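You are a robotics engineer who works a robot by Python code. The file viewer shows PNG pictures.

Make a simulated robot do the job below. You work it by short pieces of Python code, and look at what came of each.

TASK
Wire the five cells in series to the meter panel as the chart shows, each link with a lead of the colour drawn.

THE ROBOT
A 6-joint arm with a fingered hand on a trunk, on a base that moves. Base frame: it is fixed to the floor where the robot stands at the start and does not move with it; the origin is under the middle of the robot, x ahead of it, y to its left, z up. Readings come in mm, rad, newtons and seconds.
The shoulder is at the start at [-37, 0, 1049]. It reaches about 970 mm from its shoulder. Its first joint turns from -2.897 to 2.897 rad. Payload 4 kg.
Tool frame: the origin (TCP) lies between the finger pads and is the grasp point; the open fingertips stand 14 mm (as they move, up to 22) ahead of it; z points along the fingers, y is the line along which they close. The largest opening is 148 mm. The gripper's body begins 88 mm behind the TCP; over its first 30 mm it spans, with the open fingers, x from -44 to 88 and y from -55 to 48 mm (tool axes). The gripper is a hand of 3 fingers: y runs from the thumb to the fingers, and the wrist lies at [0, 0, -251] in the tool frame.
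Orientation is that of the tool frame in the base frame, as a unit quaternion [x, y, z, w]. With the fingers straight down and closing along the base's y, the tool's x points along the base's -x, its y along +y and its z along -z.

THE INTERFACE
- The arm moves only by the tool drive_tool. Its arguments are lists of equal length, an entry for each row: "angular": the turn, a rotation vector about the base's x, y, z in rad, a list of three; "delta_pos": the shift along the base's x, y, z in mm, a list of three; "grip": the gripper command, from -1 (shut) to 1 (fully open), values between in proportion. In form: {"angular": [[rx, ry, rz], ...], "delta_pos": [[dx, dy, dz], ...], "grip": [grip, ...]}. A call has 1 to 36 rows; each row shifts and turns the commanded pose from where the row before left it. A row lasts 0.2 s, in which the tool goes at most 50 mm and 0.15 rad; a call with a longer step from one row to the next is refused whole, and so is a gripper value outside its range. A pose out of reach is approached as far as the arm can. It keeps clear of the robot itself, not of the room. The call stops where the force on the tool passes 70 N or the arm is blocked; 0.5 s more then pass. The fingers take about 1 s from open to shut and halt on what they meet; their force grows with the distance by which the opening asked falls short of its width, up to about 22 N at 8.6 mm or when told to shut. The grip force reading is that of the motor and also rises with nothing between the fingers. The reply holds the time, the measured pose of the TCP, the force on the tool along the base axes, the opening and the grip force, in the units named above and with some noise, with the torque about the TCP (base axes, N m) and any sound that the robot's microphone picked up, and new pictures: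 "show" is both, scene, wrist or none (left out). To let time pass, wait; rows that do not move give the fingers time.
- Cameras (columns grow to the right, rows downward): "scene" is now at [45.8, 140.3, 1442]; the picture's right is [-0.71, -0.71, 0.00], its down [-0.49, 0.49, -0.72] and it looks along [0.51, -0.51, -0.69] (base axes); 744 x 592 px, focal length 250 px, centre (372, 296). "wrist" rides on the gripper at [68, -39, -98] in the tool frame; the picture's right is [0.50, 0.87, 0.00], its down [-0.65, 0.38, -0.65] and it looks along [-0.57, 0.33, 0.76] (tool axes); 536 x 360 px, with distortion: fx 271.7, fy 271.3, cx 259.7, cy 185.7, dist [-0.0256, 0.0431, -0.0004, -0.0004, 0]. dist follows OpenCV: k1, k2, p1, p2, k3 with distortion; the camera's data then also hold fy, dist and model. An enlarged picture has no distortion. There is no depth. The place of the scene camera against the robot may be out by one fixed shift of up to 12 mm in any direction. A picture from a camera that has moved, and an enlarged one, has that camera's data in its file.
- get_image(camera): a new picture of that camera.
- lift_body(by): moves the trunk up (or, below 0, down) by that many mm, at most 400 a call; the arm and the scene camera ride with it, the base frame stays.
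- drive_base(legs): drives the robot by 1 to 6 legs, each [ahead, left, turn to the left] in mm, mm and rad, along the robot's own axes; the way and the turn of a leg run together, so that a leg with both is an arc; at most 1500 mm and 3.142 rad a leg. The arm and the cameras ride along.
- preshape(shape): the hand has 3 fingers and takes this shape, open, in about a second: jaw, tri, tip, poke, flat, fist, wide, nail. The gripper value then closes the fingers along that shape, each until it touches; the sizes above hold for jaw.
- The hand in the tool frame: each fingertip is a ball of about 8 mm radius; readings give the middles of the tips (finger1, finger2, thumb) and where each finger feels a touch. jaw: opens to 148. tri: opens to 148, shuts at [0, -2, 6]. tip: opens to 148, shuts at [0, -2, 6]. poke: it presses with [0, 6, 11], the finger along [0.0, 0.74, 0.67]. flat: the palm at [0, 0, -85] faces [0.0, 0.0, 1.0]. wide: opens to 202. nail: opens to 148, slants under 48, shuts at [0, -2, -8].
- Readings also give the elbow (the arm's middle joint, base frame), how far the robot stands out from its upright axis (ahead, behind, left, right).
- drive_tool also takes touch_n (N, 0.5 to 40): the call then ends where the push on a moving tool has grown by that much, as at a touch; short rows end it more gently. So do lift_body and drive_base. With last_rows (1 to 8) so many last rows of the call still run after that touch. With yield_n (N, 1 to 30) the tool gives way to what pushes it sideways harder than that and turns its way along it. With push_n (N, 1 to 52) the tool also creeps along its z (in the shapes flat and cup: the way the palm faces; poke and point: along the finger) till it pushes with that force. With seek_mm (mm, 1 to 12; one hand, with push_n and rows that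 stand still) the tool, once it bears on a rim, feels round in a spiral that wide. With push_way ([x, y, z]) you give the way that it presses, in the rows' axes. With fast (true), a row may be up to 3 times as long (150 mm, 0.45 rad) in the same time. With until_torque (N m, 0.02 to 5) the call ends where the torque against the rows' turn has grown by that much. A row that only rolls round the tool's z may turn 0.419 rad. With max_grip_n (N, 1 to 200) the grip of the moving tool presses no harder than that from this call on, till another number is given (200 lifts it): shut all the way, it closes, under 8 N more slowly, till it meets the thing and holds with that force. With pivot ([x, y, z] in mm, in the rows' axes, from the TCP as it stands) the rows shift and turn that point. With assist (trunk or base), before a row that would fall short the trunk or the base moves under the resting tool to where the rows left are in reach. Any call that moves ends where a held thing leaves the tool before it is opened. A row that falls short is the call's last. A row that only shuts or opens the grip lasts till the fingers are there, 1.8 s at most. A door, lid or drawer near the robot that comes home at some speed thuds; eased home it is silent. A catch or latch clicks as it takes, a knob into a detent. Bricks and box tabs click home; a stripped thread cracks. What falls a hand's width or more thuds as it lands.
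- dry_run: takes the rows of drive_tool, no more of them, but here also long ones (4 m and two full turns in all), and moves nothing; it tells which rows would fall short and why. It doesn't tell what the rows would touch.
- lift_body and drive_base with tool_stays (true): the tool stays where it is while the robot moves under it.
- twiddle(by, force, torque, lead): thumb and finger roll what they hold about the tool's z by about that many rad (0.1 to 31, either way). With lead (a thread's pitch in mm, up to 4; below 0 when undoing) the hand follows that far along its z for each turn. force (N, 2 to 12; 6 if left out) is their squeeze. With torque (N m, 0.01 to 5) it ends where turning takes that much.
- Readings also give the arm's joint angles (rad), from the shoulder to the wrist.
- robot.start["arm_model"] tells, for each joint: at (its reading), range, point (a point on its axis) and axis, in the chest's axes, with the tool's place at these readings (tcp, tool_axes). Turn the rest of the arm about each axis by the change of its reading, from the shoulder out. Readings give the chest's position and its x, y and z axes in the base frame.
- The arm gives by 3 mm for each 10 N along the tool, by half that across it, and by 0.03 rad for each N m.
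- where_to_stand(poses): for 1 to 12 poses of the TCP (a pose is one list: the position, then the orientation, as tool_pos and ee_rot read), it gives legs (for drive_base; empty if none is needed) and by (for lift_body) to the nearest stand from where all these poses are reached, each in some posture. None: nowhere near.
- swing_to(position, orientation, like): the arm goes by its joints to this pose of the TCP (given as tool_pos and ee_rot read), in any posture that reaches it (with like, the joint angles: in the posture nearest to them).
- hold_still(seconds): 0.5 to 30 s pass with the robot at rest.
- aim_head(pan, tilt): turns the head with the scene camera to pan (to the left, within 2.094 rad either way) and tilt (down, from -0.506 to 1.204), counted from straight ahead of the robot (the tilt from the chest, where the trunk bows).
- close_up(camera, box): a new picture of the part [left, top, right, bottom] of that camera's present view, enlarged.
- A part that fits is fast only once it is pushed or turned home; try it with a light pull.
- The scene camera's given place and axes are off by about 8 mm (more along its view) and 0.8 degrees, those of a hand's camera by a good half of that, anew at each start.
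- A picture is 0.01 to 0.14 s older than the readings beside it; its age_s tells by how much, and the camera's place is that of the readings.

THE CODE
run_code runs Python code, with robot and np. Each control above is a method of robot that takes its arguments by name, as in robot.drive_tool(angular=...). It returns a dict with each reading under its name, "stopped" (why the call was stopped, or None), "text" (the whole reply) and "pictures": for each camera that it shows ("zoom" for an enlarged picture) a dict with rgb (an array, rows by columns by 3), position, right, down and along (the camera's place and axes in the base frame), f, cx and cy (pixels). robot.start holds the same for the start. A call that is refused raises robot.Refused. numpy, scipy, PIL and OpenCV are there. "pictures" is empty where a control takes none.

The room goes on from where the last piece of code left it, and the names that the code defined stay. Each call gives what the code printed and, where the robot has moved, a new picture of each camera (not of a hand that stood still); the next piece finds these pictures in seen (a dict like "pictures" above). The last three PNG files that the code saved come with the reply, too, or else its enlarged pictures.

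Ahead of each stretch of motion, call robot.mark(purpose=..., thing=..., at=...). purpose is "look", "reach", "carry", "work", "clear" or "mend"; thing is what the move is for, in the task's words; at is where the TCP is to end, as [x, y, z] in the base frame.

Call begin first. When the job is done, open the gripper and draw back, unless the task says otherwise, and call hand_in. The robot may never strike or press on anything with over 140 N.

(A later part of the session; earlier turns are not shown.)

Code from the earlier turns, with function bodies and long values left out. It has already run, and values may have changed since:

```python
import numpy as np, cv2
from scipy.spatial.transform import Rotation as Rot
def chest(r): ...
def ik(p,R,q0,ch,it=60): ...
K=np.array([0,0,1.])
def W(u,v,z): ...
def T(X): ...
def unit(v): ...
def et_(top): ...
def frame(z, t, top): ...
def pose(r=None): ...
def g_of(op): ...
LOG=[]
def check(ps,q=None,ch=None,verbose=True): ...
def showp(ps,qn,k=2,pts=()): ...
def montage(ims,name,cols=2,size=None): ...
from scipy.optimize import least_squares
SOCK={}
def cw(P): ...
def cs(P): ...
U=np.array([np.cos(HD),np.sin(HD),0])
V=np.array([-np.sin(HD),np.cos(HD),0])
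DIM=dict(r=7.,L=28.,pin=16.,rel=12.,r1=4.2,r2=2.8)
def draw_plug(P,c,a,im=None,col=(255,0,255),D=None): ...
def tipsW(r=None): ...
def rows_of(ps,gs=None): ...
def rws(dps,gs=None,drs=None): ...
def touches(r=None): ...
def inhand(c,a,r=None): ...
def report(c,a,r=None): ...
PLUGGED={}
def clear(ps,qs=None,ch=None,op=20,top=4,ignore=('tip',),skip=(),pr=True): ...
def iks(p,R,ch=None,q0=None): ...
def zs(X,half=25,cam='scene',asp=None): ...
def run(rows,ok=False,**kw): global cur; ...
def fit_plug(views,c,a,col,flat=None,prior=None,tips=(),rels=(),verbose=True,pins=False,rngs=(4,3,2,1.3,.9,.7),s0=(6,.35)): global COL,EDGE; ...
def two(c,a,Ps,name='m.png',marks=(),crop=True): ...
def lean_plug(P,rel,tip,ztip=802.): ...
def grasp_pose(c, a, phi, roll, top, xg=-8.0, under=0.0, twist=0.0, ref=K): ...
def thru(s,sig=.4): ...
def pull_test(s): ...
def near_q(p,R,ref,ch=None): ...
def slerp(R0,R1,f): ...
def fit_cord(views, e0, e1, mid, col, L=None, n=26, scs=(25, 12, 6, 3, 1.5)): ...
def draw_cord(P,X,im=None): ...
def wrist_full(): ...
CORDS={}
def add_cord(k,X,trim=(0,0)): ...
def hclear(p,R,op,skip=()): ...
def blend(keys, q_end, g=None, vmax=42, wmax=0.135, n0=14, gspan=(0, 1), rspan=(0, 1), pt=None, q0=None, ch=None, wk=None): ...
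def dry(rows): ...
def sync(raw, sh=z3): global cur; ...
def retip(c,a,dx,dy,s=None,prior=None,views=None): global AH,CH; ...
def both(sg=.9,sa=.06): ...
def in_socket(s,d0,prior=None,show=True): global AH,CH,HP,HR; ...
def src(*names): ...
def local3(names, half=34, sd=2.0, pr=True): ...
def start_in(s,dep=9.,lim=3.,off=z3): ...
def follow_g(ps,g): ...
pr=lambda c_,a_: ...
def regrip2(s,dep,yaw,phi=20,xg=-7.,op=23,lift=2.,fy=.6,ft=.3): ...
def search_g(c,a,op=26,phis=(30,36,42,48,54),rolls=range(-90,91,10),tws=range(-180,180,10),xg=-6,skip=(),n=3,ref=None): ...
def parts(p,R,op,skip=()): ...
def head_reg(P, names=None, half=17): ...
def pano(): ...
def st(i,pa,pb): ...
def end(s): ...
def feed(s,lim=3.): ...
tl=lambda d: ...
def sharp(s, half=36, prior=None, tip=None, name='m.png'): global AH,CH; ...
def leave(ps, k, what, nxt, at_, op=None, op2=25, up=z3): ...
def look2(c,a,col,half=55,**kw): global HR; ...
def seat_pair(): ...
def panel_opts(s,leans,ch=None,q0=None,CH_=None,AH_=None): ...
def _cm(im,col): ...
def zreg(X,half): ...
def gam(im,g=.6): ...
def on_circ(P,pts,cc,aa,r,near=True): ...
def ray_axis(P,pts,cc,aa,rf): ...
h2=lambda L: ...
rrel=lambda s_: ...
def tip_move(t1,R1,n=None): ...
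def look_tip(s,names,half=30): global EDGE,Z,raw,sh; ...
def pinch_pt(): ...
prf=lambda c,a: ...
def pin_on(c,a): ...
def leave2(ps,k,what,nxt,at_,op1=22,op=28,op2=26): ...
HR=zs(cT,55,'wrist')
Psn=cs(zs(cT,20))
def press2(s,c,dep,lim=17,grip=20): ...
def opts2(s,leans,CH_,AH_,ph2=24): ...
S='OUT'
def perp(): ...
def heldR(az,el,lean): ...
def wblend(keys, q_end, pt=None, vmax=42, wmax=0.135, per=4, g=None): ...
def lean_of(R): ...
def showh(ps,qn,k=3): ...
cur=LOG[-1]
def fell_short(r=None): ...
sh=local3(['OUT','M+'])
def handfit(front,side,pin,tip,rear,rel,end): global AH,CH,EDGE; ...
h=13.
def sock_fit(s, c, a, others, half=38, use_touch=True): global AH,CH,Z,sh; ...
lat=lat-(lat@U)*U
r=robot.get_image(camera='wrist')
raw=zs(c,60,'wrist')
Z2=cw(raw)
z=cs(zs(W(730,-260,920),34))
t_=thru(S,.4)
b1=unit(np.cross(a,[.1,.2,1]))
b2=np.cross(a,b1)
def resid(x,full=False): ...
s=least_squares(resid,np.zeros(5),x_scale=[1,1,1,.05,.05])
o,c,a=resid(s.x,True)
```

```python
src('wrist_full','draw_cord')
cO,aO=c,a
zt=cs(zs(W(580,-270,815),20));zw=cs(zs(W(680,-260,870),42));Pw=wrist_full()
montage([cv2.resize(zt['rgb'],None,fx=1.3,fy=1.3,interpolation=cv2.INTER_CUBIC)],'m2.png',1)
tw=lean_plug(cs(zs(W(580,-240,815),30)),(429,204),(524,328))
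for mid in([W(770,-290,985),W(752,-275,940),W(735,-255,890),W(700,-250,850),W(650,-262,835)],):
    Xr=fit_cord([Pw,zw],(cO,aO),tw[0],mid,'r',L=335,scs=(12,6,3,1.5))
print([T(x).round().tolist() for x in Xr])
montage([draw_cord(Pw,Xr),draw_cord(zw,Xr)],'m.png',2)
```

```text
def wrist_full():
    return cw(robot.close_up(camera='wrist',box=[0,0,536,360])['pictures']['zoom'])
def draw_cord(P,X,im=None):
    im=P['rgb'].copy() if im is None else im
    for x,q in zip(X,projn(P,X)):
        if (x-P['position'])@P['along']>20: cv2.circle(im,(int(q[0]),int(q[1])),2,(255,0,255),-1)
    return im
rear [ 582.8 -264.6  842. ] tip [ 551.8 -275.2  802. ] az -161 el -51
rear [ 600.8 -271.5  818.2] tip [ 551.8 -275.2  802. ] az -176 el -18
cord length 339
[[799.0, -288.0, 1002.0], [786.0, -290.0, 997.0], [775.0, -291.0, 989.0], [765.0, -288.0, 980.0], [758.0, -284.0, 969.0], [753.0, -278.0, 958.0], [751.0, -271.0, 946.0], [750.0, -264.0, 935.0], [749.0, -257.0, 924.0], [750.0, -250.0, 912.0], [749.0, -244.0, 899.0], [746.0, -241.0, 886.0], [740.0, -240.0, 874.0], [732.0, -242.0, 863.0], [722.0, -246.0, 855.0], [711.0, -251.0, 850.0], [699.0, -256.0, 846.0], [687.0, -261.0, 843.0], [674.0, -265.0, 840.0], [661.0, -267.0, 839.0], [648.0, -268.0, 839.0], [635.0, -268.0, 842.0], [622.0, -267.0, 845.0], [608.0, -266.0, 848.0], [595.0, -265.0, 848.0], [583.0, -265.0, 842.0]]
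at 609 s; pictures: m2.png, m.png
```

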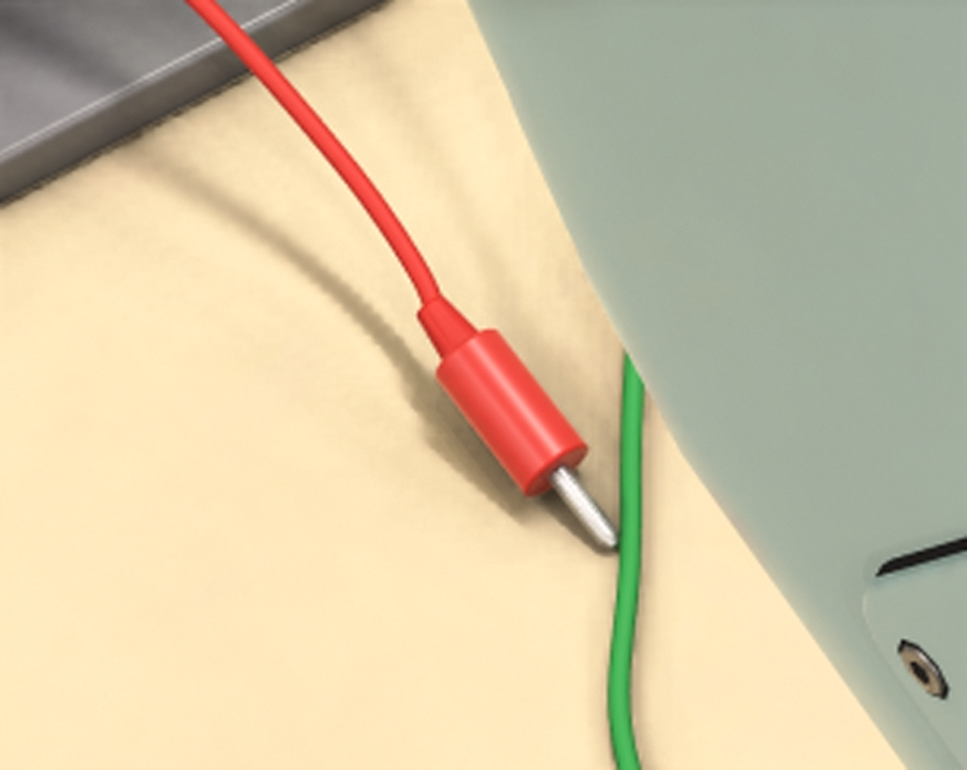

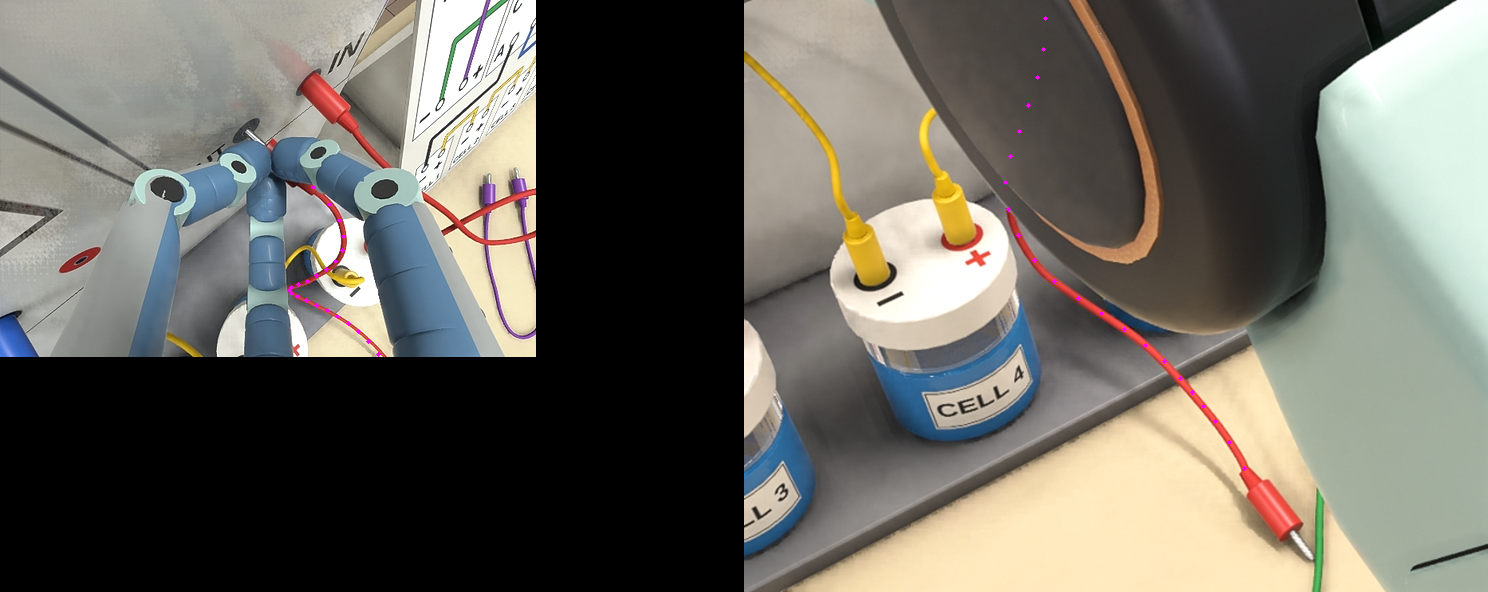

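```python
add_cord('r2',Xr,trim=(6,0));c,a=cO,aO
p0,R0=pose();print('now lean',lean_of(R0))
def around(c,a,lean,phi,xg=-6.5,under=0.):
    up=unit(K-(K@a)*a);l=np.cos(np.radians(lean))*up+np.sin(np.radians(lean))*np.cross(up,a);ph=np.radians(phi)
    z=a*np.cos(ph)-l*np.sin(ph);R=frame(z,l,'th');return c+xg*a-under*l-R@(np.array([0,0,5.5])-7.3*et_('th')),R
for lean in(45,35,25,15):
  for phi in(42,36):
    p,R=around(c,a,lean,phi,-7.5,3);q,e=ik(p,R,np.array(cur['joint angles']),chest(cur));hc=hclear(p,R,24,skip=(S,));hc2=hclear(p,R,14,skip=(S,))
    print(lean,phi,'turn %.2f'%Rot.from_matrix(R@R0.T).magnitude(),np.round(q[4:],2).tolist(),'%.3f'%e,{k:(round(hc[k]),round(hc2[k])) for k in('cord r2','cord r1','plug IN','panel')})
```

```text
now lean 39.276570650833705
45 42 turn 0.48 [0.72, -0.64, 1.88] 0.000 {'cord r2': (15, 13), 'cord r1': (5, 8), 'plug IN': (7, 11), 'panel': (9, 11)}
45 36 turn 0.58 [0.48, -0.72, 2.08] 0.000 {'cord r2': (15, 12), 'cord r1': (3, 6), 'plug IN': (7, 11), 'panel': (11, 13)}
35 42 turn 0.51 [0.59, -0.49, 2.1] 0.000 {'cord r2': (16, 13), 'cord r1': (1, 4), 'plug IN': (6, 9), 'panel': (9, 11)}
35 36 turn 0.61 [0.33, -0.6, 2.33] 0.000 {'cord r2': (15, 12), 'cord r1': (-1, 1), 'plug IN': (6, 8), 'panel': (11, 13)}
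25 42 turn 0.60 [0.31, -0.35, 2.46] 0.000 {'cord r2': (16, 13), 'cord r1': (-4, -2), 'plug IN': (5, 6), 'panel': (9, 11)}
25 36 turn 0.68 [0.1, -0.5, 2.66] 0.000 {'cord r2': (16, 12), 'cord r1': (-7, -4), 'plug IN': (4, 6), 'panel': (11, 13)}
15 42 turn 0.71 [-0.21, -0.28, 3.0] 0.071 {'cord r2': (16, 13), 'cord r1': (-9, -6), 'plug IN': (3, 4), 'panel': (8, 11)}
15 36 turn 0.79 [-0.23, -0.46, 3.0] 0.078 {'cord r2': (16, 13), 'cord r1': (-10, -9), 'plug IN': (3, 5), 'panel': (11, 13)}
at 609 s; pictures: none, as the robot has not moved
```

```python
p2,R2=around(c,a,42,39,-7.5,2.5);Mo=np.array([0,10.5,6.3]);m0=p0+R0@Mo;m2=p2+R2@Mo
up=unit((m0-c)-((m0-c)@a)*a);h0=(m0-c)@up;x0=(m0-c)@a;h2_=(m2-c)@up;x2=(m2-c)@a;print('pair line: height %.1f -> %.1f, along %.1f -> %.1f'%(h0,h2_,x0,x2))
ps=[(p0,R0),(p0+2.2*up+.6*U,R0)];gs=[-1.]
for fr,fd in[(.14,0),(.36,.2),(.6,.55),(.84,.86),(1,1)]:
    R=slerp(R0,R2,fr);m=m0+(m2-m0)*fd+2.2*up*(1-fd)-(1.5*a)*(1-fd);ps.append((m-R@Mo,R));gs.append(g_of(26))
Fo=np.array([[18.3,10.7,6.4],[-18.2,10.8,6.5],[.2,-21.,5.5]])
for p,R in ps[2:]:
    X=p+Fo@R.T;hc=hclear(p,R,26,skip=(S,));print(T(p).round(1),'along',((X-c)@a).round(1),'radial',np.linalg.norm(np.cross(X-c,a),axis=1).round(1),{k:round(hc[k]) for k in('cord r2','cord r1','plug IN','panel')})
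ps+=[ps[-1]]*4;gs+=[g_of(21),g_of(16),g_of(11),-1];rows=rows_of(ps,gs);check(ps);dry(rows)
```

```text
pair line: height 11.4 -> -5.5, along -5.3 -> -8.9
[ 813.8 -269.5 1024.9] along [-5.1 -8.9 21.2] radial [23.4 21.6 27.9] {'cord r2': 20, 'cord r1': 27, 'plug IN': 22, 'panel': 1}
[ 813.1 -271.8 1022.4] along [-6.  -8.7 19. ] radial [21.2 19.8 27.1] {'cord r2': 19, 'cord r1': 23, 'plug IN': 18, 'panel': 3}
[ 812.8 -276.  1017.5] along [-7.2 -8.9 16. ] radial [18.8 18.1 23.6] {'cord r2': 17, 'cord r1': 16, 'plug IN': 12, 'panel': 5}
[ 812.4 -279.9 1013.1] along [-8.3 -9.  12.6] radial [18.6 18.4 20.5] {'cord r2': 16, 'cord r1': 7, 'plug IN': 8, 'panel': 8}
[ 811.9 -281.7 1011.1] along [-8.9 -8.9 10.3] radial [19.2 19.1 19.5] {'cord r2': 16, 'cord r1': 3, 'plug IN': 6, 'panel': 10}
rows 10 err 0.0002 step 0.43 qend [ 0.08  0.52  0.    1.72  0.56 -0.64  2.05] min [-0.03  0.51  0.    1.24  0.56 -0.76  0.53] max [ 0.08  0.6   0.    1.72  2.03 -0.52  2.05] min|q6| 0.52
dry: every row is in reach
at 609 s; pictures: scene, wrist
```

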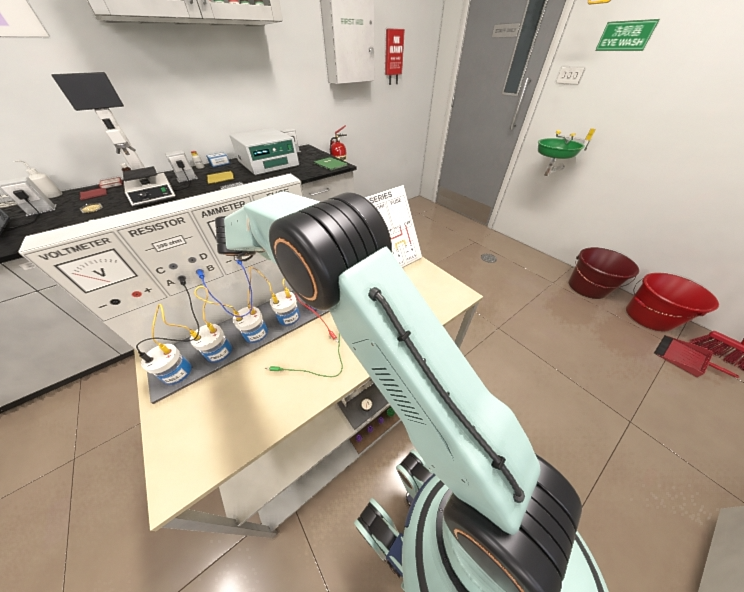

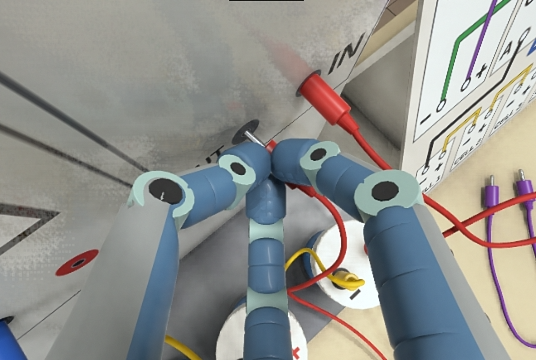

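```python
ps=[(p0,R0),(p0+2.4*up+.8*U,R0)];gs=[g_of(8)]
for fr,fd in[(.14,0),(.32,.14),(.5,.42),(.68,.72),(.86,.92),(1,1)]:
    R=slerp(R0,R2,fr);m=m0+(m2-m0)*fd+2.4*up*(1-fd)-(2.8*a)*(1-fd);ps.append((m-R@Mo,R));gs.append(g_of(28))
ps+=[ps[-1]]*4;gs+=[g_of(22),g_of(16),g_of(11),-1];rows=rows_of(ps,gs)
robot.mark(purpose='mend',thing='take a new hold of the red plug in the fuse OUT socket',at=[float(x) for x in p2])
run(rows,max_grip_n=12,ok=True);touches();print(cur['fingertips'],cur['touch'])
CH,AH=inhand(c,a);robot.get_image(camera='wrist');z=zs(c+6*a,60,'wrist');montage([cv2.resize(z['rgb'],None,fx=2,fy=2,interpolation=cv2.INTER_CUBIC)],'m.png',1)
```

```text
t 612.3 | uvz [ 809.8 -280.4 1012.1] F [-0.6  0.6  0.8] w 20.6 gf 8.2 q [0.08, 0.51, 0.0, 1.73, 0.55, -0.64, 2.05] 
    stops so far 1
   tipsW [array([ 810.8, -293. , 1013.1]), array([ 811.8, -277.4,  997.7]), array([ 819.2, -272.5, 1021.2])] touchW [array([ 810.2, -286.9, 1011.8]), array([ 809.7, -278.4, 1004.6]), array([ 819.9, -276.6, 1017.8])]
[[10.1, 6.4, 4.1], [-11.8, 7.7, 4.8], [-0.4, -14.7, 4.2]] [[4.7, 3.9, 2.3], [-6.4, 4.2, 1.3], [0.4, -10.1, 6.9]]
at 612 s; pictures: scene, wrist, m.png
```

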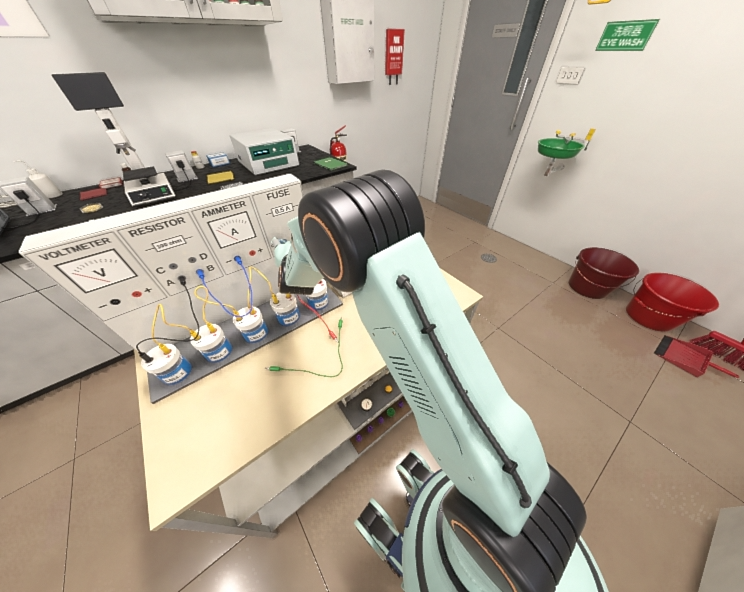

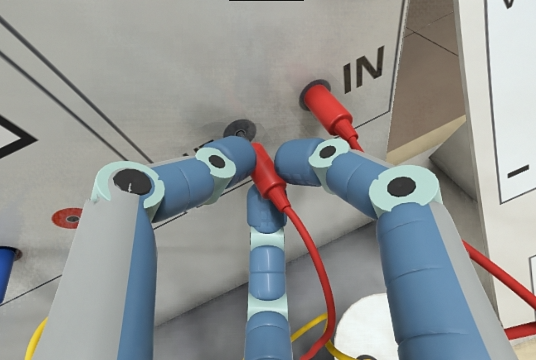

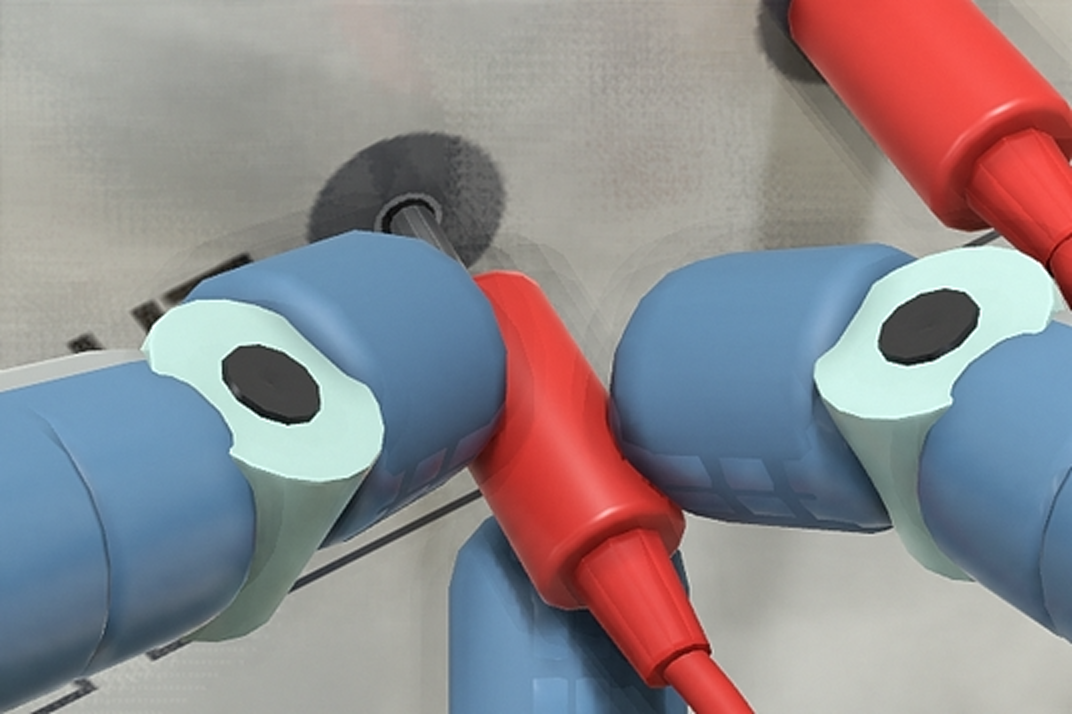

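```python
p,R=pose();c0=p+R@np.array([-.3,-2.5,9.]);a0=unit(SOCK[S]-c0)
c,a,dep=sock_fit(S,c0,a0,['M+'],half=48)
```

```text
ring [ 0.1 -0.1] score 0.65
fit c [ 818.6 -282.1 1010.8] a [0.988 0.074 0.132] n [37] cost 3.8 tipsd 0.31 pins 
in hand c [-1.16 -2.11  7.39] a [-0.01 -0.51  0.86] phi 30.6 az -91
    touch x -7.5 r 6.3 ang -115
    touch x -8.4 r 5.8 ang 113
    touch x 3.6 r 7.3 ang -14
depth 2.3 tilt 8.7 centre off [-1.9 -3.5]
at 612 s; pictures: m.png
```

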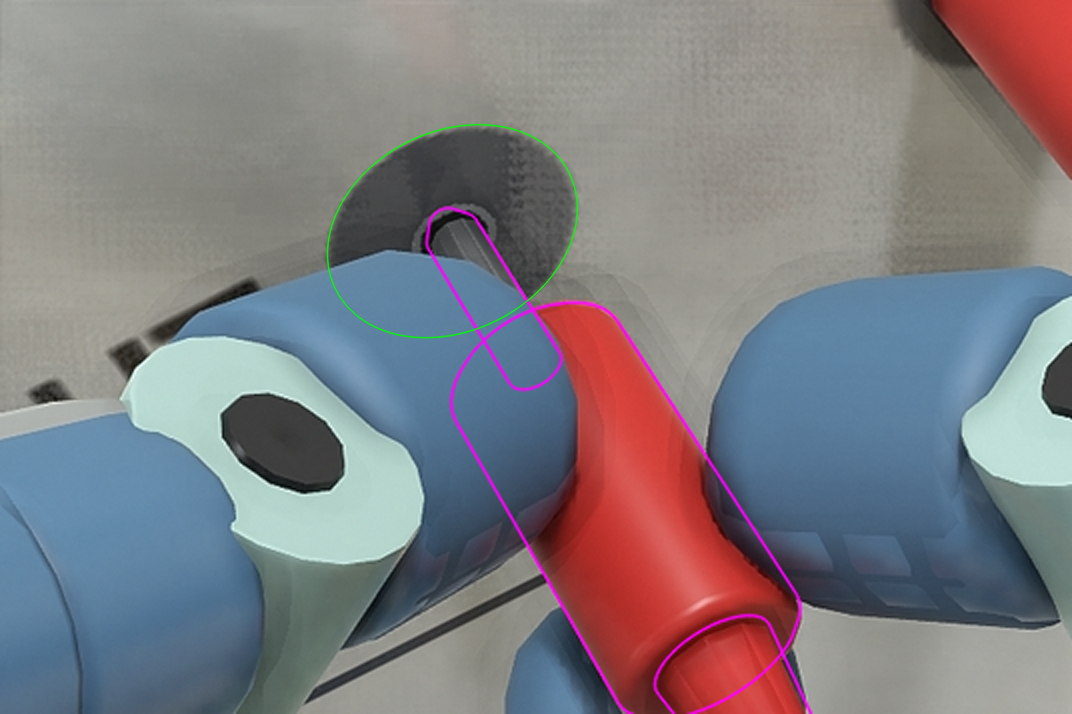

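```python
lat=SOCK[S]-(c-3*a);lat=lat-(lat@U)*U;print(T(lat))
robot.mark(purpose='work',thing='push the red plug home in the fuse OUT socket',at=[float(x) for x in pose()[0]+15*U+lat])
run(rws([lat*.4+.8*U,lat*.4+1.*U,lat*.15+1.5*U,2.*U]),touch_n=6,max_grip_n=20,ok=True);touches();print(cur['fingertips'],cur['touch'])
robot.get_image(camera='wrist');c,a,dep=sock_fit(S,SOCK[S]-23.5*U,U,['M+'],half=48)
```

```text
[0.  2.1 3.9]
t 613.6 | uvz [ 813.7 -277.7 1016.1] F [-3.1  1.2 -0.9] w 19.3 gf 20.6 q [0.08, 0.52, 0.0, 1.71, 0.57, -0.63, 2.03] 
    stops so far 1
   tipsW [array([ 813. , -288.3, 1018.1]), array([ 815.1, -274.7, 1005. ]), array([ 822.4, -271. , 1024.4])] touchW [array([ 813.3, -283.8, 1017.6]), array([ 815. , -275.8, 1009. ]), array([ 822.9, -274.6, 1021. ])]
[[9.3, 5.1, 1.8], [-9.6, 5.6, 3.4], [0.0, -13.1, 4.1]] [[5.6, 2.7, 0.9], [-6.1, 3.4, 2.6], [0.5, -8.8, 6.4]]
   ring [-1.1  0.8] score 0.48
fit c [ 821.3 -279.6 1015.5] a [ 0.999 -0.03  -0.042] n [36] cost 7.4 tipsd 0.40 pins 
in hand c [-1.24 -1.62  6.65] a [-0.05 -0.33  0.94] phi 19.3 az -98
    touch x -7.2 r 6.9 ang -116
    touch x -5.2 r 6.1 ang 116
    touch x 2.0 r 7.1 ang -22
depth 5.4 tilt 3.0 centre off [0.6 1.2]
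at 614 s; pictures: scene, wrist, m.png
```

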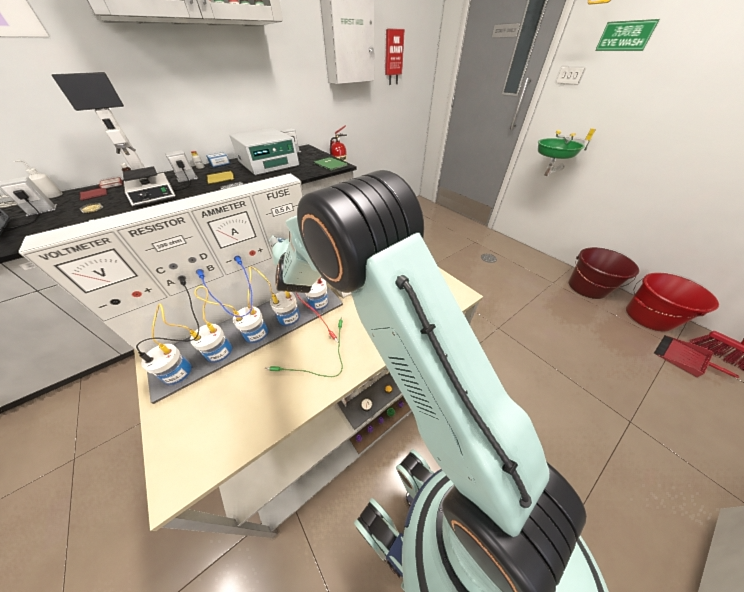

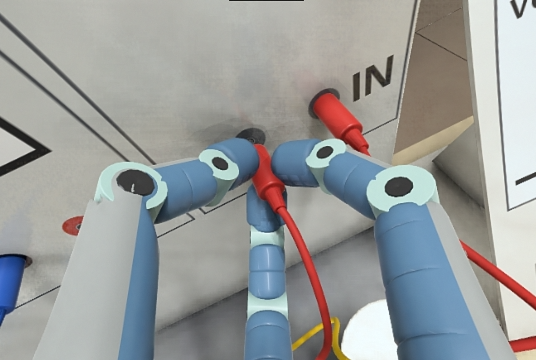

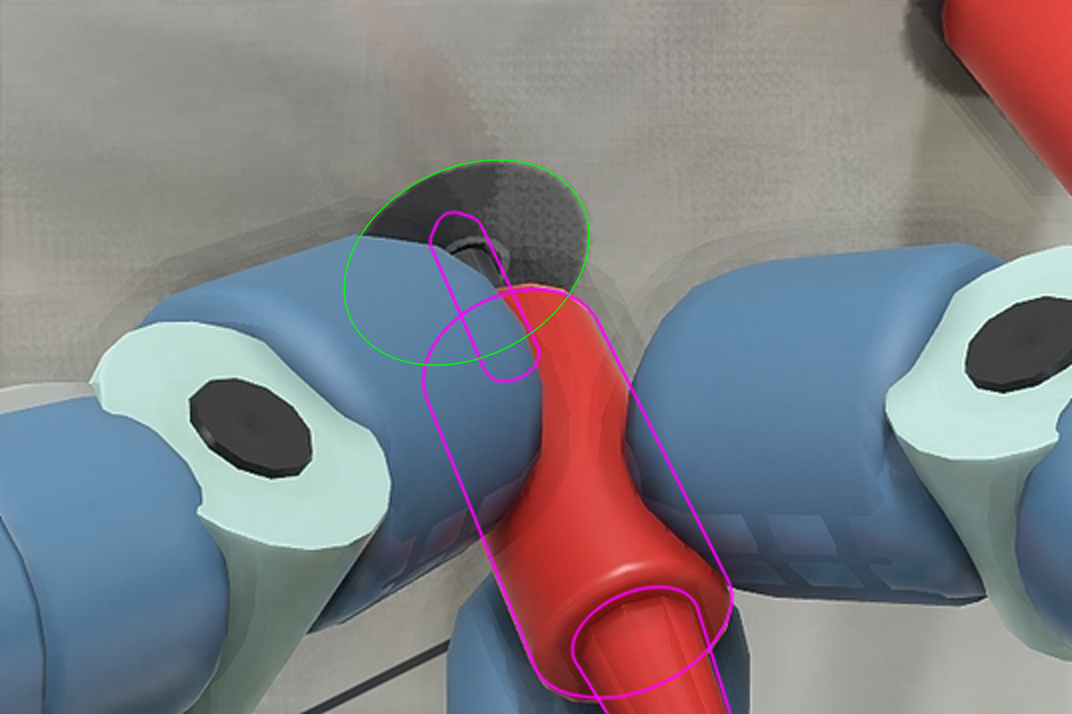

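```python
r=press2(S,c,dep,lim=15);print(cur['fingertips'],cur['touch'])
c,a,dep=in_socket(S,15.5)
```

```text
t 616.2 | uvz [ 825.1 -277.4 1015.3] F [-8.2 -0.4  2.7] w 19.1 gf 19.9 q [0.08, 0.54, 0.0, 1.66, 0.59, -0.61, 2.01] STOP: stopped in row 10: the force on the tool changed by as much as was asked; the commanded po
    heard snap
    stops so far 1
   tipsW [array([ 826. , -289.4, 1016.3]), array([ 826.2, -274.8, 1003.2]), array([ 833.8, -270.8, 1023.6])] touchW [array([ 824.8, -283.4, 1016.3]), array([ 826.3, -275.7, 1008.4]), array([ 832.7, -274.2, 1019.6])]
[[9.7, 6.0, 3.8], [-9.9, 6.7, 3.4], [0.0, -13.1, 4.1]] [[5.2, 3.0, 1.1], [-5.8, 3.5, 2.4], [0.1, -7.8, 5.0]]
fit c [ 831.9 -278.5 1013.3] a [ 0.996 -0.033  0.078] n [44] cost 7.9 tipsd 0.72 pins 
in hand c [-1.6  -0.23  7.57] a [ 0.03 -0.41  0.91] phi 24.1 az -85
    touch x -7.0 r 7.1 ang -88
    touch x -6.4 r 4.2 ang 112
    touch x 0.8 r 8.1 ang -8
depth 15.9 tilt 4.9
at 616 s; pictures: scene, wrist, m.png
```

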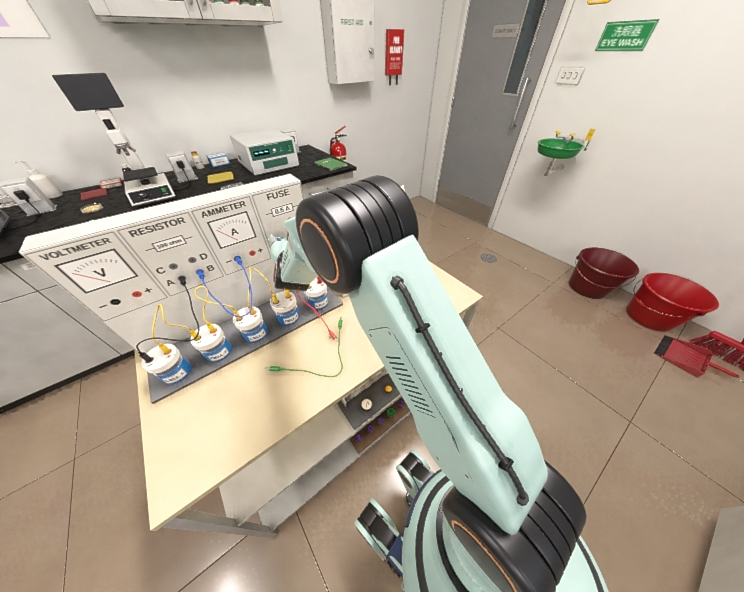

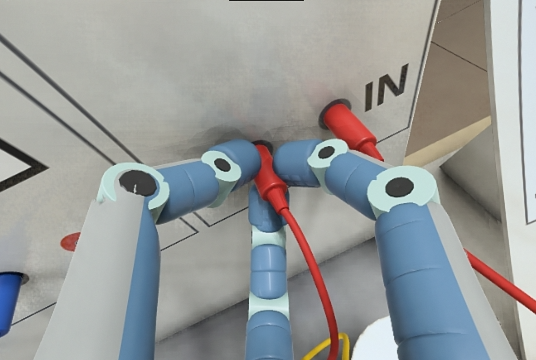

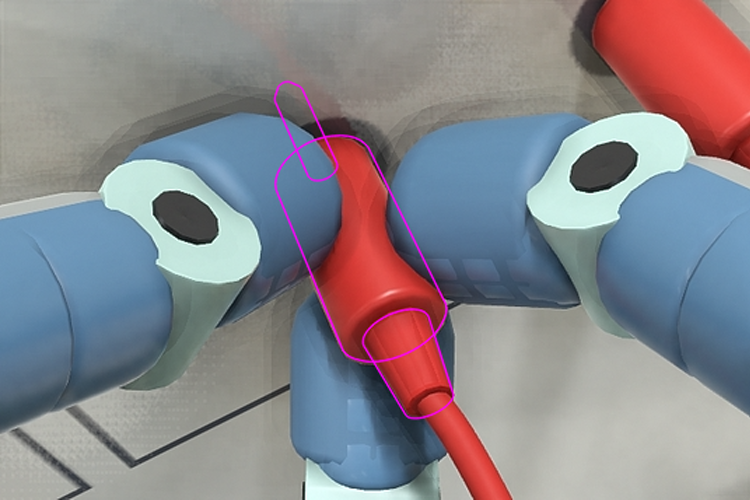

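```python
cur=LOG[-1];pull_test('OUT');PLUGGED['OUT']='r'
zt=cs(zs(W(580,-275,812),20));montage([cv2.resize(zt['rgb'],None,fx=1.3,fy=1.3,interpolation=cv2.INTER_CUBIC)],'m.png',1)
c,a=fit_plug([zt],*tw[1],'r',prior=lambda c,a:np.array([((c+27*a)[2]-802)/.3]));print('az %.0f el %.1f'%(np.degrees(np.arctan2(a@V,a@U)),np.degrees(np.arcsin(a[2]))));montage([draw_plug(zt,c,a)],'m2.png',1);cT,aT=c,a
CORDS.pop('r2',None)
for phi in(38,42,46):
  for roll in(-10,0,10):
    p,R=grasp_pose(c,a,phi,roll,'th',xg=-7.5,under=1.5)
    qs_=[q for q in iks(p,R) if q[5]>0];print(phi,roll,parts(p,R,25)['tip'],[np.round(q,2).tolist() for q in qs_[:1]],[clear([(p,R)],[q],op=25,pr=False,top=4) for q in qs_[:1]])
```

```text
t 616.8 | uvz [ 824.6 -277.6 1015.3] F [-1.7  1.   1. ] w 19.0 gf 20.0 q [0.08, 0.54, 0.0, 1.67, 0.58, -0.61, 2.02] 
    stops so far 1
t 618.2 | uvz [ 823.  -279.4 1015.2] F [1.6 1.5 2.5] w 19.8 gf 19.8 q [0.08, 0.54, 0.0, 1.67, 0.58, -0.62, 2.02] 
    stops so far 1
moved by pull 1.6 pull 1.6
fit c [ 579.9 -272.9  809. ] a [-0.964 -0.059 -0.261] n [74] cost 3.0 tipsd 0.48 pins 
az -176 el -15.1
38 -10 (-4.0, 'table') [[0.21, 1.03, 0.0, 0.85, 0.05, 1.74, -0.26]] [[('cord r1', (-31, 'arm', 0)), ('cell5', (-10, 'wrist', 0)), ('cord y4', (-9, 'arm', 0)), ('plug c5-', (-8, 'wrist', 0))]]
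38 0 (-0.9, 'table') [[0.17, 1.01, 0.0, 0.89, -0.03, 1.71, -0.1]] [[('cord r1', (-17, 'arm', 0)), ('cell5', (-3, 'wrist', 0)), ('plug c5-', (-2, 'wrist', 0)), ('cord y4', (-2, 'arm', 0))]]
38 10 (-4.0, 'table') [[0.13, 1.01, 0.0, 0.9, -0.12, 1.7, 0.07]] [[('cord y3', (-2, 'arm', 0)), ('cord y4', (0, 'arm', 0)), ('plug c4+', (2, 'arm', 0)), ('lying GR', (2, 'tip', 0))]]
42 -10 (-3.8, 'table') [[0.22, 0.96, 0.0, 0.97, 0.07, 1.62, -0.27]] [[('cord r1', (-16, 'arm', 0)), ('cell5', (-1, 'wrist', 0)), ('lying GR', (-1, 'fin', 0)), ('table', (4, 'fin', 0))]]
42 0 (-0.7, 'table') [[0.17, 0.94, 0.0, 1.0, -0.03, 1.59, -0.1]] [[('cord r1', (-3, 'arm', 0)), ('lying GR', (1, 'fin', 0)), ('cell5', (6, 'palm', 0)), ('table', (9, 'fin', 0))]]
42 10 (-3.8, 'table') [[0.12, 0.94, 0.0, 1.01, -0.13, 1.58, 0.07]] [[('lying GR', (2, 'tip', 0)), ('table', (4, 'fin', 0)), ('cord y3', (12, 'arm', 0)), ('cord y4', (12, 'arm', 0))]]
46 -10 (-3.6, 'table') [[0.22, 0.9, 0.0, 1.08, 0.09, 1.51, -0.28]] [[('cord r1', (-10, 'arm', 0)), ('lying GR', (-1, 'fin', 0)), ('table', (5, 'fin', 0)), ('cell5', (8, 'wrist', 0))]]
46 0 (-0.6, 'table') [[0.17, 0.88, 0.0, 1.11, -0.02, 1.48, -0.1]] [[('lying GR', (2, 'fin', 0)), ('table', (10, 'fin', 0)), ('cord r1', (12, 'arm', 0)), ('cell5', (14, 'palm', 0))]]
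46 10 (-3.6, 'table') [[0.12, 0.88, 0.0, 1.12, -0.13, 1.47, 0.08]] [[('lying GR', (2, 'tip', 0)), ('table', (5, 'fin', 0)), ('cell5', (21, 'palm', 0)), ('cell4', (23, 'wrist', 0))]]
at 618 s; pictures: scene, wrist, m.png, m2.png
```

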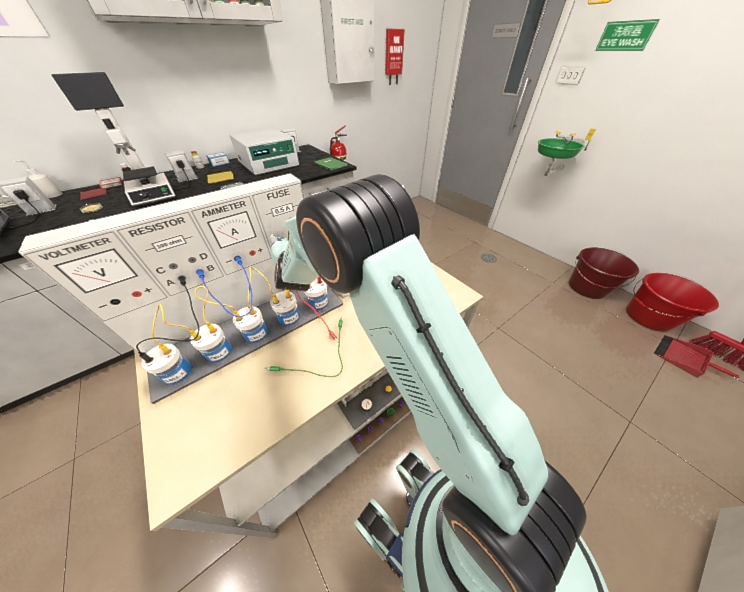

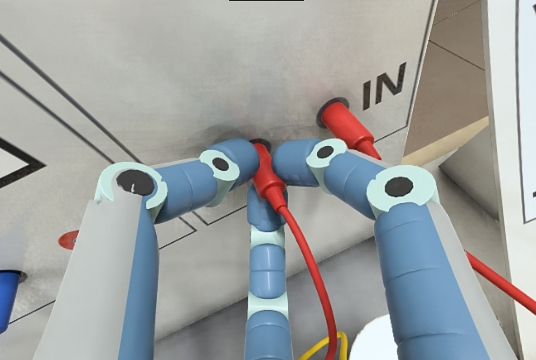

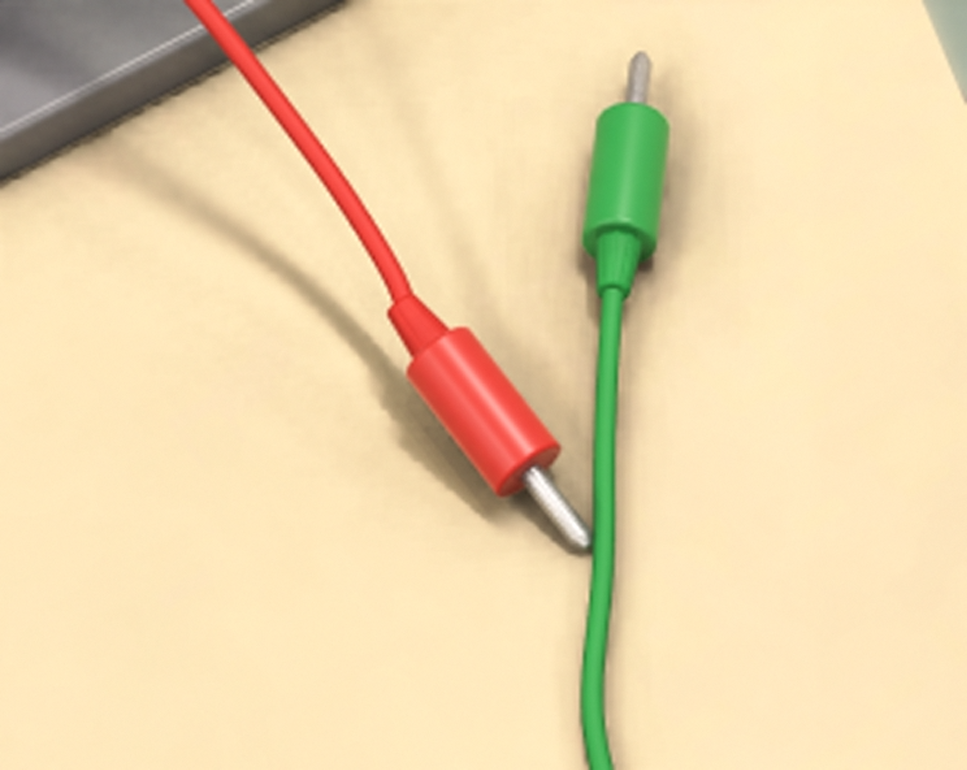

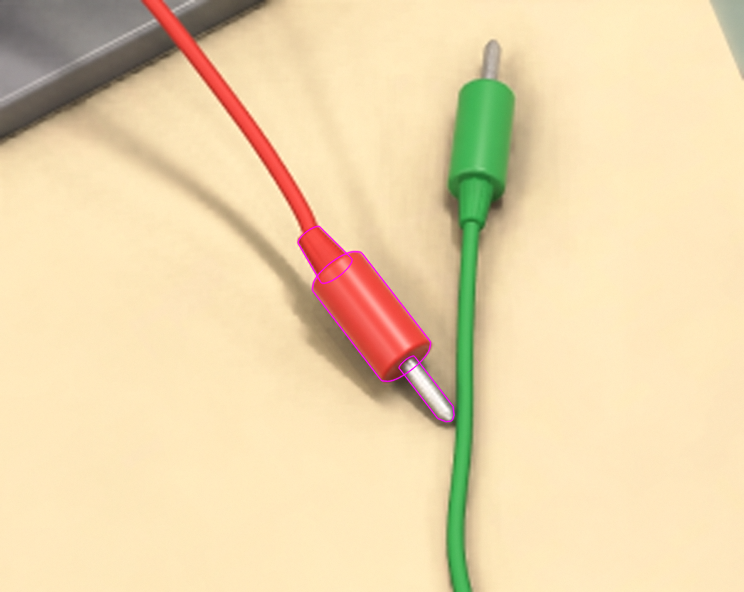

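```python
cur=LOG[-1];S='M+'
CHd=np.array([-.2,0,10.2]);AHd=unit([0,-.54,.84]);opts2('M+',(-60,-45,-30,-15,0),CHd,AHd,ph2=26)
pg,Rg=grasp_pose(cT,aT,46,2,'th',xg=-7.5,under=1.5);ph=pg+30*K+W(-6,0,0);qh=near_q(ph,Rg,[.17,.85,0,1.12,-.03,1.48,-.07])
rows,ps,qn=blend([W(806,-268,1032),W(745,-258,1062),W(650,-258,1030),W(588,-266,940)],qh,rspan=(.04,.86),n0=20,vmax=40)
showp(ps,qn,2);add_cord('r2',Xr+W(6,4,6)*np.linspace(1,0,len(Xr))[:,None],trim=(0,0));clear(ps[1:],qn[1:],op=28,top=6,skip=('OUT',));CORDS.pop('r2');dry(rows_of([pose()]+ps[1:]))
```

```text
M+ -60 [0.25, 0.56, 0.0, 1.62, 2.15, 0.76, 1.81] -> [2.41, 0.74, 1.61] err 0.000 min q6 0.74 sight -4
M+ -60 [0.25, 0.56, 0.0, 1.62, -0.99, -0.76, -1.33] -> [-0.73, -0.74, -1.54] err 0.000 min q6 0.74 sight -4
     [('cord r1', (9, 'cam', 0)), ('panel', (10, 'tip', 0)), ('cord y3', (16, 'tip', 0)), ('plug M-', (21, 'tip', 0))] [('panel', (2, 'tip', 0)), ('cord y3', (9, 'fin', 0)), ('plug M-', (15, 'tip', 0)), ('cord r1', (20, 'cam', 0))]
M+ -45 [0.21, 0.51, 0.0, 1.61, 2.1, 0.56, 1.67] -> [2.43, 0.58, 1.37] err 0.000 min q6 0.56 sight -4
M+ -45 [0.21, 0.51, 0.0, 1.61, -1.05, -0.56, -1.47] -> [-0.71, -0.58, -1.77] err 0.000 min q6 0.56 sight -4
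     [('panel', (10, 'tip', 0)), ('plug M-', (19, 'tip', 0)), ('cord r1', (19, 'cam', 0)), ('cord y3', (19, 'tip', 0))] [('panel', (2, 'tip', 0)), ('plug M-', (11, 'fin', 0)), ('cord b', (13, 'fin', 0)), ('cord y3', (16, 'fin', 0))]
M+ -30 [0.16, 0.47, 0.0, 1.61, 2.08, 0.35, 1.5] -> [2.55, 0.42, 1.05] err 0.000 min q6 0.35 sight 1
M+ -30 [0.16, 0.47, 0.0, 1.61, -1.06, -0.35, -1.64] -> [-0.59, -0.42, -2.09] err 0.000 min q6 0.35 sight 1
     [('panel', (10, 'tip', 0)), ('cord y3', (15, 'fin', 0)), ('cord b', (15, 'fin', 0)), ('plug M-', (17, 'fin', 0))] [('panel', (2, 'tip', 0)), ('plug M-', (6, 'fin', 0)), ('cord b', (7, 'fin', 0)), ('cord y3', (10, 'fin', 0))]
M+ -15 [0.09, 0.45, 0.0, 1.59, 2.28, 0.15, 1.11] -> [2.86, 0.3, 0.51] err 0.038 min q6 0.15 sight 6
M+ -15 [0.09, 0.45, 0.0, 1.59, -0.85, -0.15, -2.03] -> [-0.24, -0.3, -2.64] err 0.000 min q6 0.15 sight 6
     [('cord y3', (9, 'fin', 0)), ('panel', (10, 'tip', 0)), ('cord b', (10, 'fin', 0)), ('plug M-', (13, 'fin', 0))] [('cord b', (1, 'fin', 0)), ('panel', (2, 'tip', 0)), ('cord y3', (3, 'fin', 0)), ('plug M-', (4, 'fin', 0))]
M+ 0 [0.02, 0.45, 0.0, 1.58, 0.97, -0.11, 2.23] -> [0.37, -0.27, 2.84] err 0.000 min q6 0.11 sight -4
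M+ 0 [0.02, 0.45, 0.0, 1.58, -2.17, 0.11, -0.9] -> [-2.78, 0.27, -0.3] err 0.000 min q6 0.11 sight -4
     [('cord y3', (3, 'fin', 0)), ('cord b', (3, 'fin', 0)), ('panel', (10, 'tip', 0)), ('plug M-', (12, 'fin', 0))] [('cord b', (-7, 'fin', 0)), ('cord y3', (-4, 'fin', 0)), ('panel', (2, 'tip', 0)), ('plug M-', (6, 'fin', 0))]
0 [ 823. -279. 1015.] z [ 0.93 -0.27 -0.26] q [ 0.08  0.54  0.    1.67  0.58 -0.62  2.02]
2 [ 802. -267. 1036.] z [ 0.93 -0.22 -0.31] q [ 0.08  0.44  0.    1.75  0.55 -0.53  1.93]
4 [ 777. -261. 1051.] z [ 0.9  -0.14 -0.41] q [ 0.11  0.33  0.    1.79  0.49 -0.33  1.74]
6 [ 750. -259. 1061.] z [ 0.85 -0.08 -0.51] q [ 0.14  0.24  0.    1.82  0.44 -0.14  1.55]
8 [ 722. -258. 1059.] z [ 0.79 -0.03 -0.62] q [0.17 0.19 0.   1.83 0.38 0.05 1.36]
10 [ 693. -258. 1051.] z [ 0.69  0.01 -0.72] q [0.19 0.15 0.   1.83 0.33 0.23 1.19]
12 [ 667. -258. 1039.] z [ 0.58  0.04 -0.81] q [0.21 0.15 0.   1.8  0.28 0.41 1.01]
14 [ 646. -258. 1027.] z [ 0.46  0.05 -0.89] q [0.22 0.16 0.   1.76 0.23 0.58 0.84]
16 [ 627. -259. 1010.] z [ 0.32  0.06 -0.95] q [0.22 0.21 0.   1.7  0.18 0.75 0.67]
18 [ 610. -261.  988.] z [ 0.15  0.05 -0.99] q [0.21 0.28 0.   1.62 0.13 0.92 0.5 ]
20 [ 596. -264.  964.] z [-0.02  0.03 -1.  ] q [0.21 0.37 0.   1.53 0.08 1.09 0.34]
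22 [ 588. -266.  941.] z [-0.18  0.   -0.98] q [0.19 0.49 0.   1.41 0.03 1.25 0.18]
24 [ 584. -267.  920.] z [-0.34 -0.04 -0.94] q [ 0.17  0.62  0.    1.27 -0.02  1.42  0.01]
26 [ 578. -272.  861.] z [-0.47 -0.06 -0.88] q [ 0.16  0.78  0.    1.17 -0.04  1.5  -0.07]
27 [ 578. -272.  848.] z [-0.48 -0.05 -0.88] q [ 0.16  0.81  0.    1.15 -0.04  1.5  -0.07]
clear [('cord r2', (4, 'tip', 26)), ('panel', (7, 'tip', 0)), ('plug IN', (16, 'tip', 0)), ('cord r1', (17, 'fin', 0)), ('lying GR', (23, 'tip', 26)), ('cell5', (34, 'palm', 26))]
dry: every row is in reach
at 618 s; pictures: scene, wrist
```

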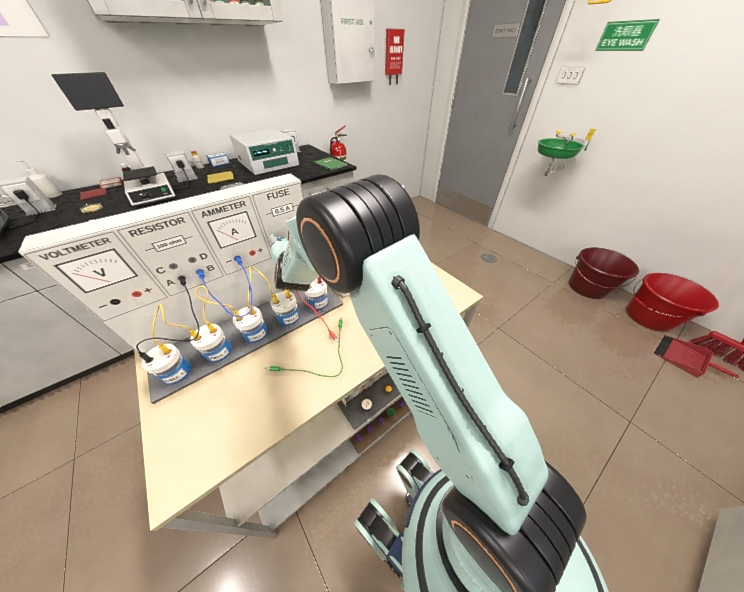

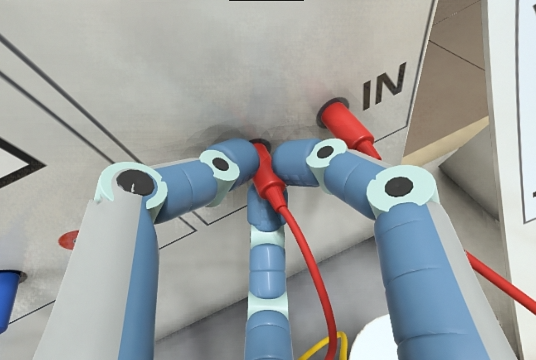

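```python
leave2(ps,3,'red plug in the fuse OUT socket','second red lead, second plug',pg,op1=24.5,op=28,op2=24.5)
def look3(c,a,col,zhalf=20):
    global HR,Pw,Psn
    HR=zs(c,55,'wrist');sync(HR);Pw=cw(HR);Psn=cs(zs(c,zhalf))
    c,a=fit_plug([Pw,Psn],c,a,col);print('az %.0f el %.1f'%(np.degrees(np.arctan2(a@V,a@U)),np.degrees(np.arcsin(a[2]))));two(c,a,[Pw,Psn]);report(c,a)
    X=tipsW();print('tips along',((X-c)@a).round(1),'radial',np.linalg.norm(np.cross(X-c,a),axis=1).round(1),'z',X[:,2].round(1));return c,a
if not fell_short(): c,a=look3(cT,aT,'r')
```

```text
t 619.8 | uvz [ 823.1 -279.2 1015.4] F [-0.1  0.2  0.5] w 23.7 gf 0.1 q [0.08, 0.54, 0.0, 1.67, 0.59, -0.61, 2.01] 
    stops so far 1
   tipsW [array([ 822.3, -293. , 1017. ]), array([ 824. , -275.1, 1001.4]), array([ 832.4, -270.8, 1026. ])] touchW [None, None, array([ 833. , -275.7, 1019.8])]
t 620.9 | uvz [ 789.9 -263.2 1041.3] F [-0.3  0.5 -0.4] w 26.9 gf 0.1 q [0.1, 0.38, 0.0, 1.78, 0.5, -0.44, 1.86] 
    stops so far 1
t 626.2 | uvz [ 578.5 -273.5  845.2] F [ 0.  -0.1 -0.3] w 23.3 gf 0.0 q [0.17, 0.82, 0.0, 1.15, -0.04, 1.49, -0.07] 
    stops so far 1
fit c [ 578.  -272.9  808.9] a [-0.963 -0.056 -0.264] n [43, 33] cost 3.8 tipsd 0.92 pins 
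az -177 el -15.3
crop at 195 146
in hand c [ 2.05 18.24 31.22] a [ 0.   -0.72  0.7 ] phi 45.8 az -90
tips along [-11.8 -11.2   8.8] radial [28.  30.9 44.9] z [834.2 835.3 849.8]
at 626 s; pictures: scene, wrist, m.png
```

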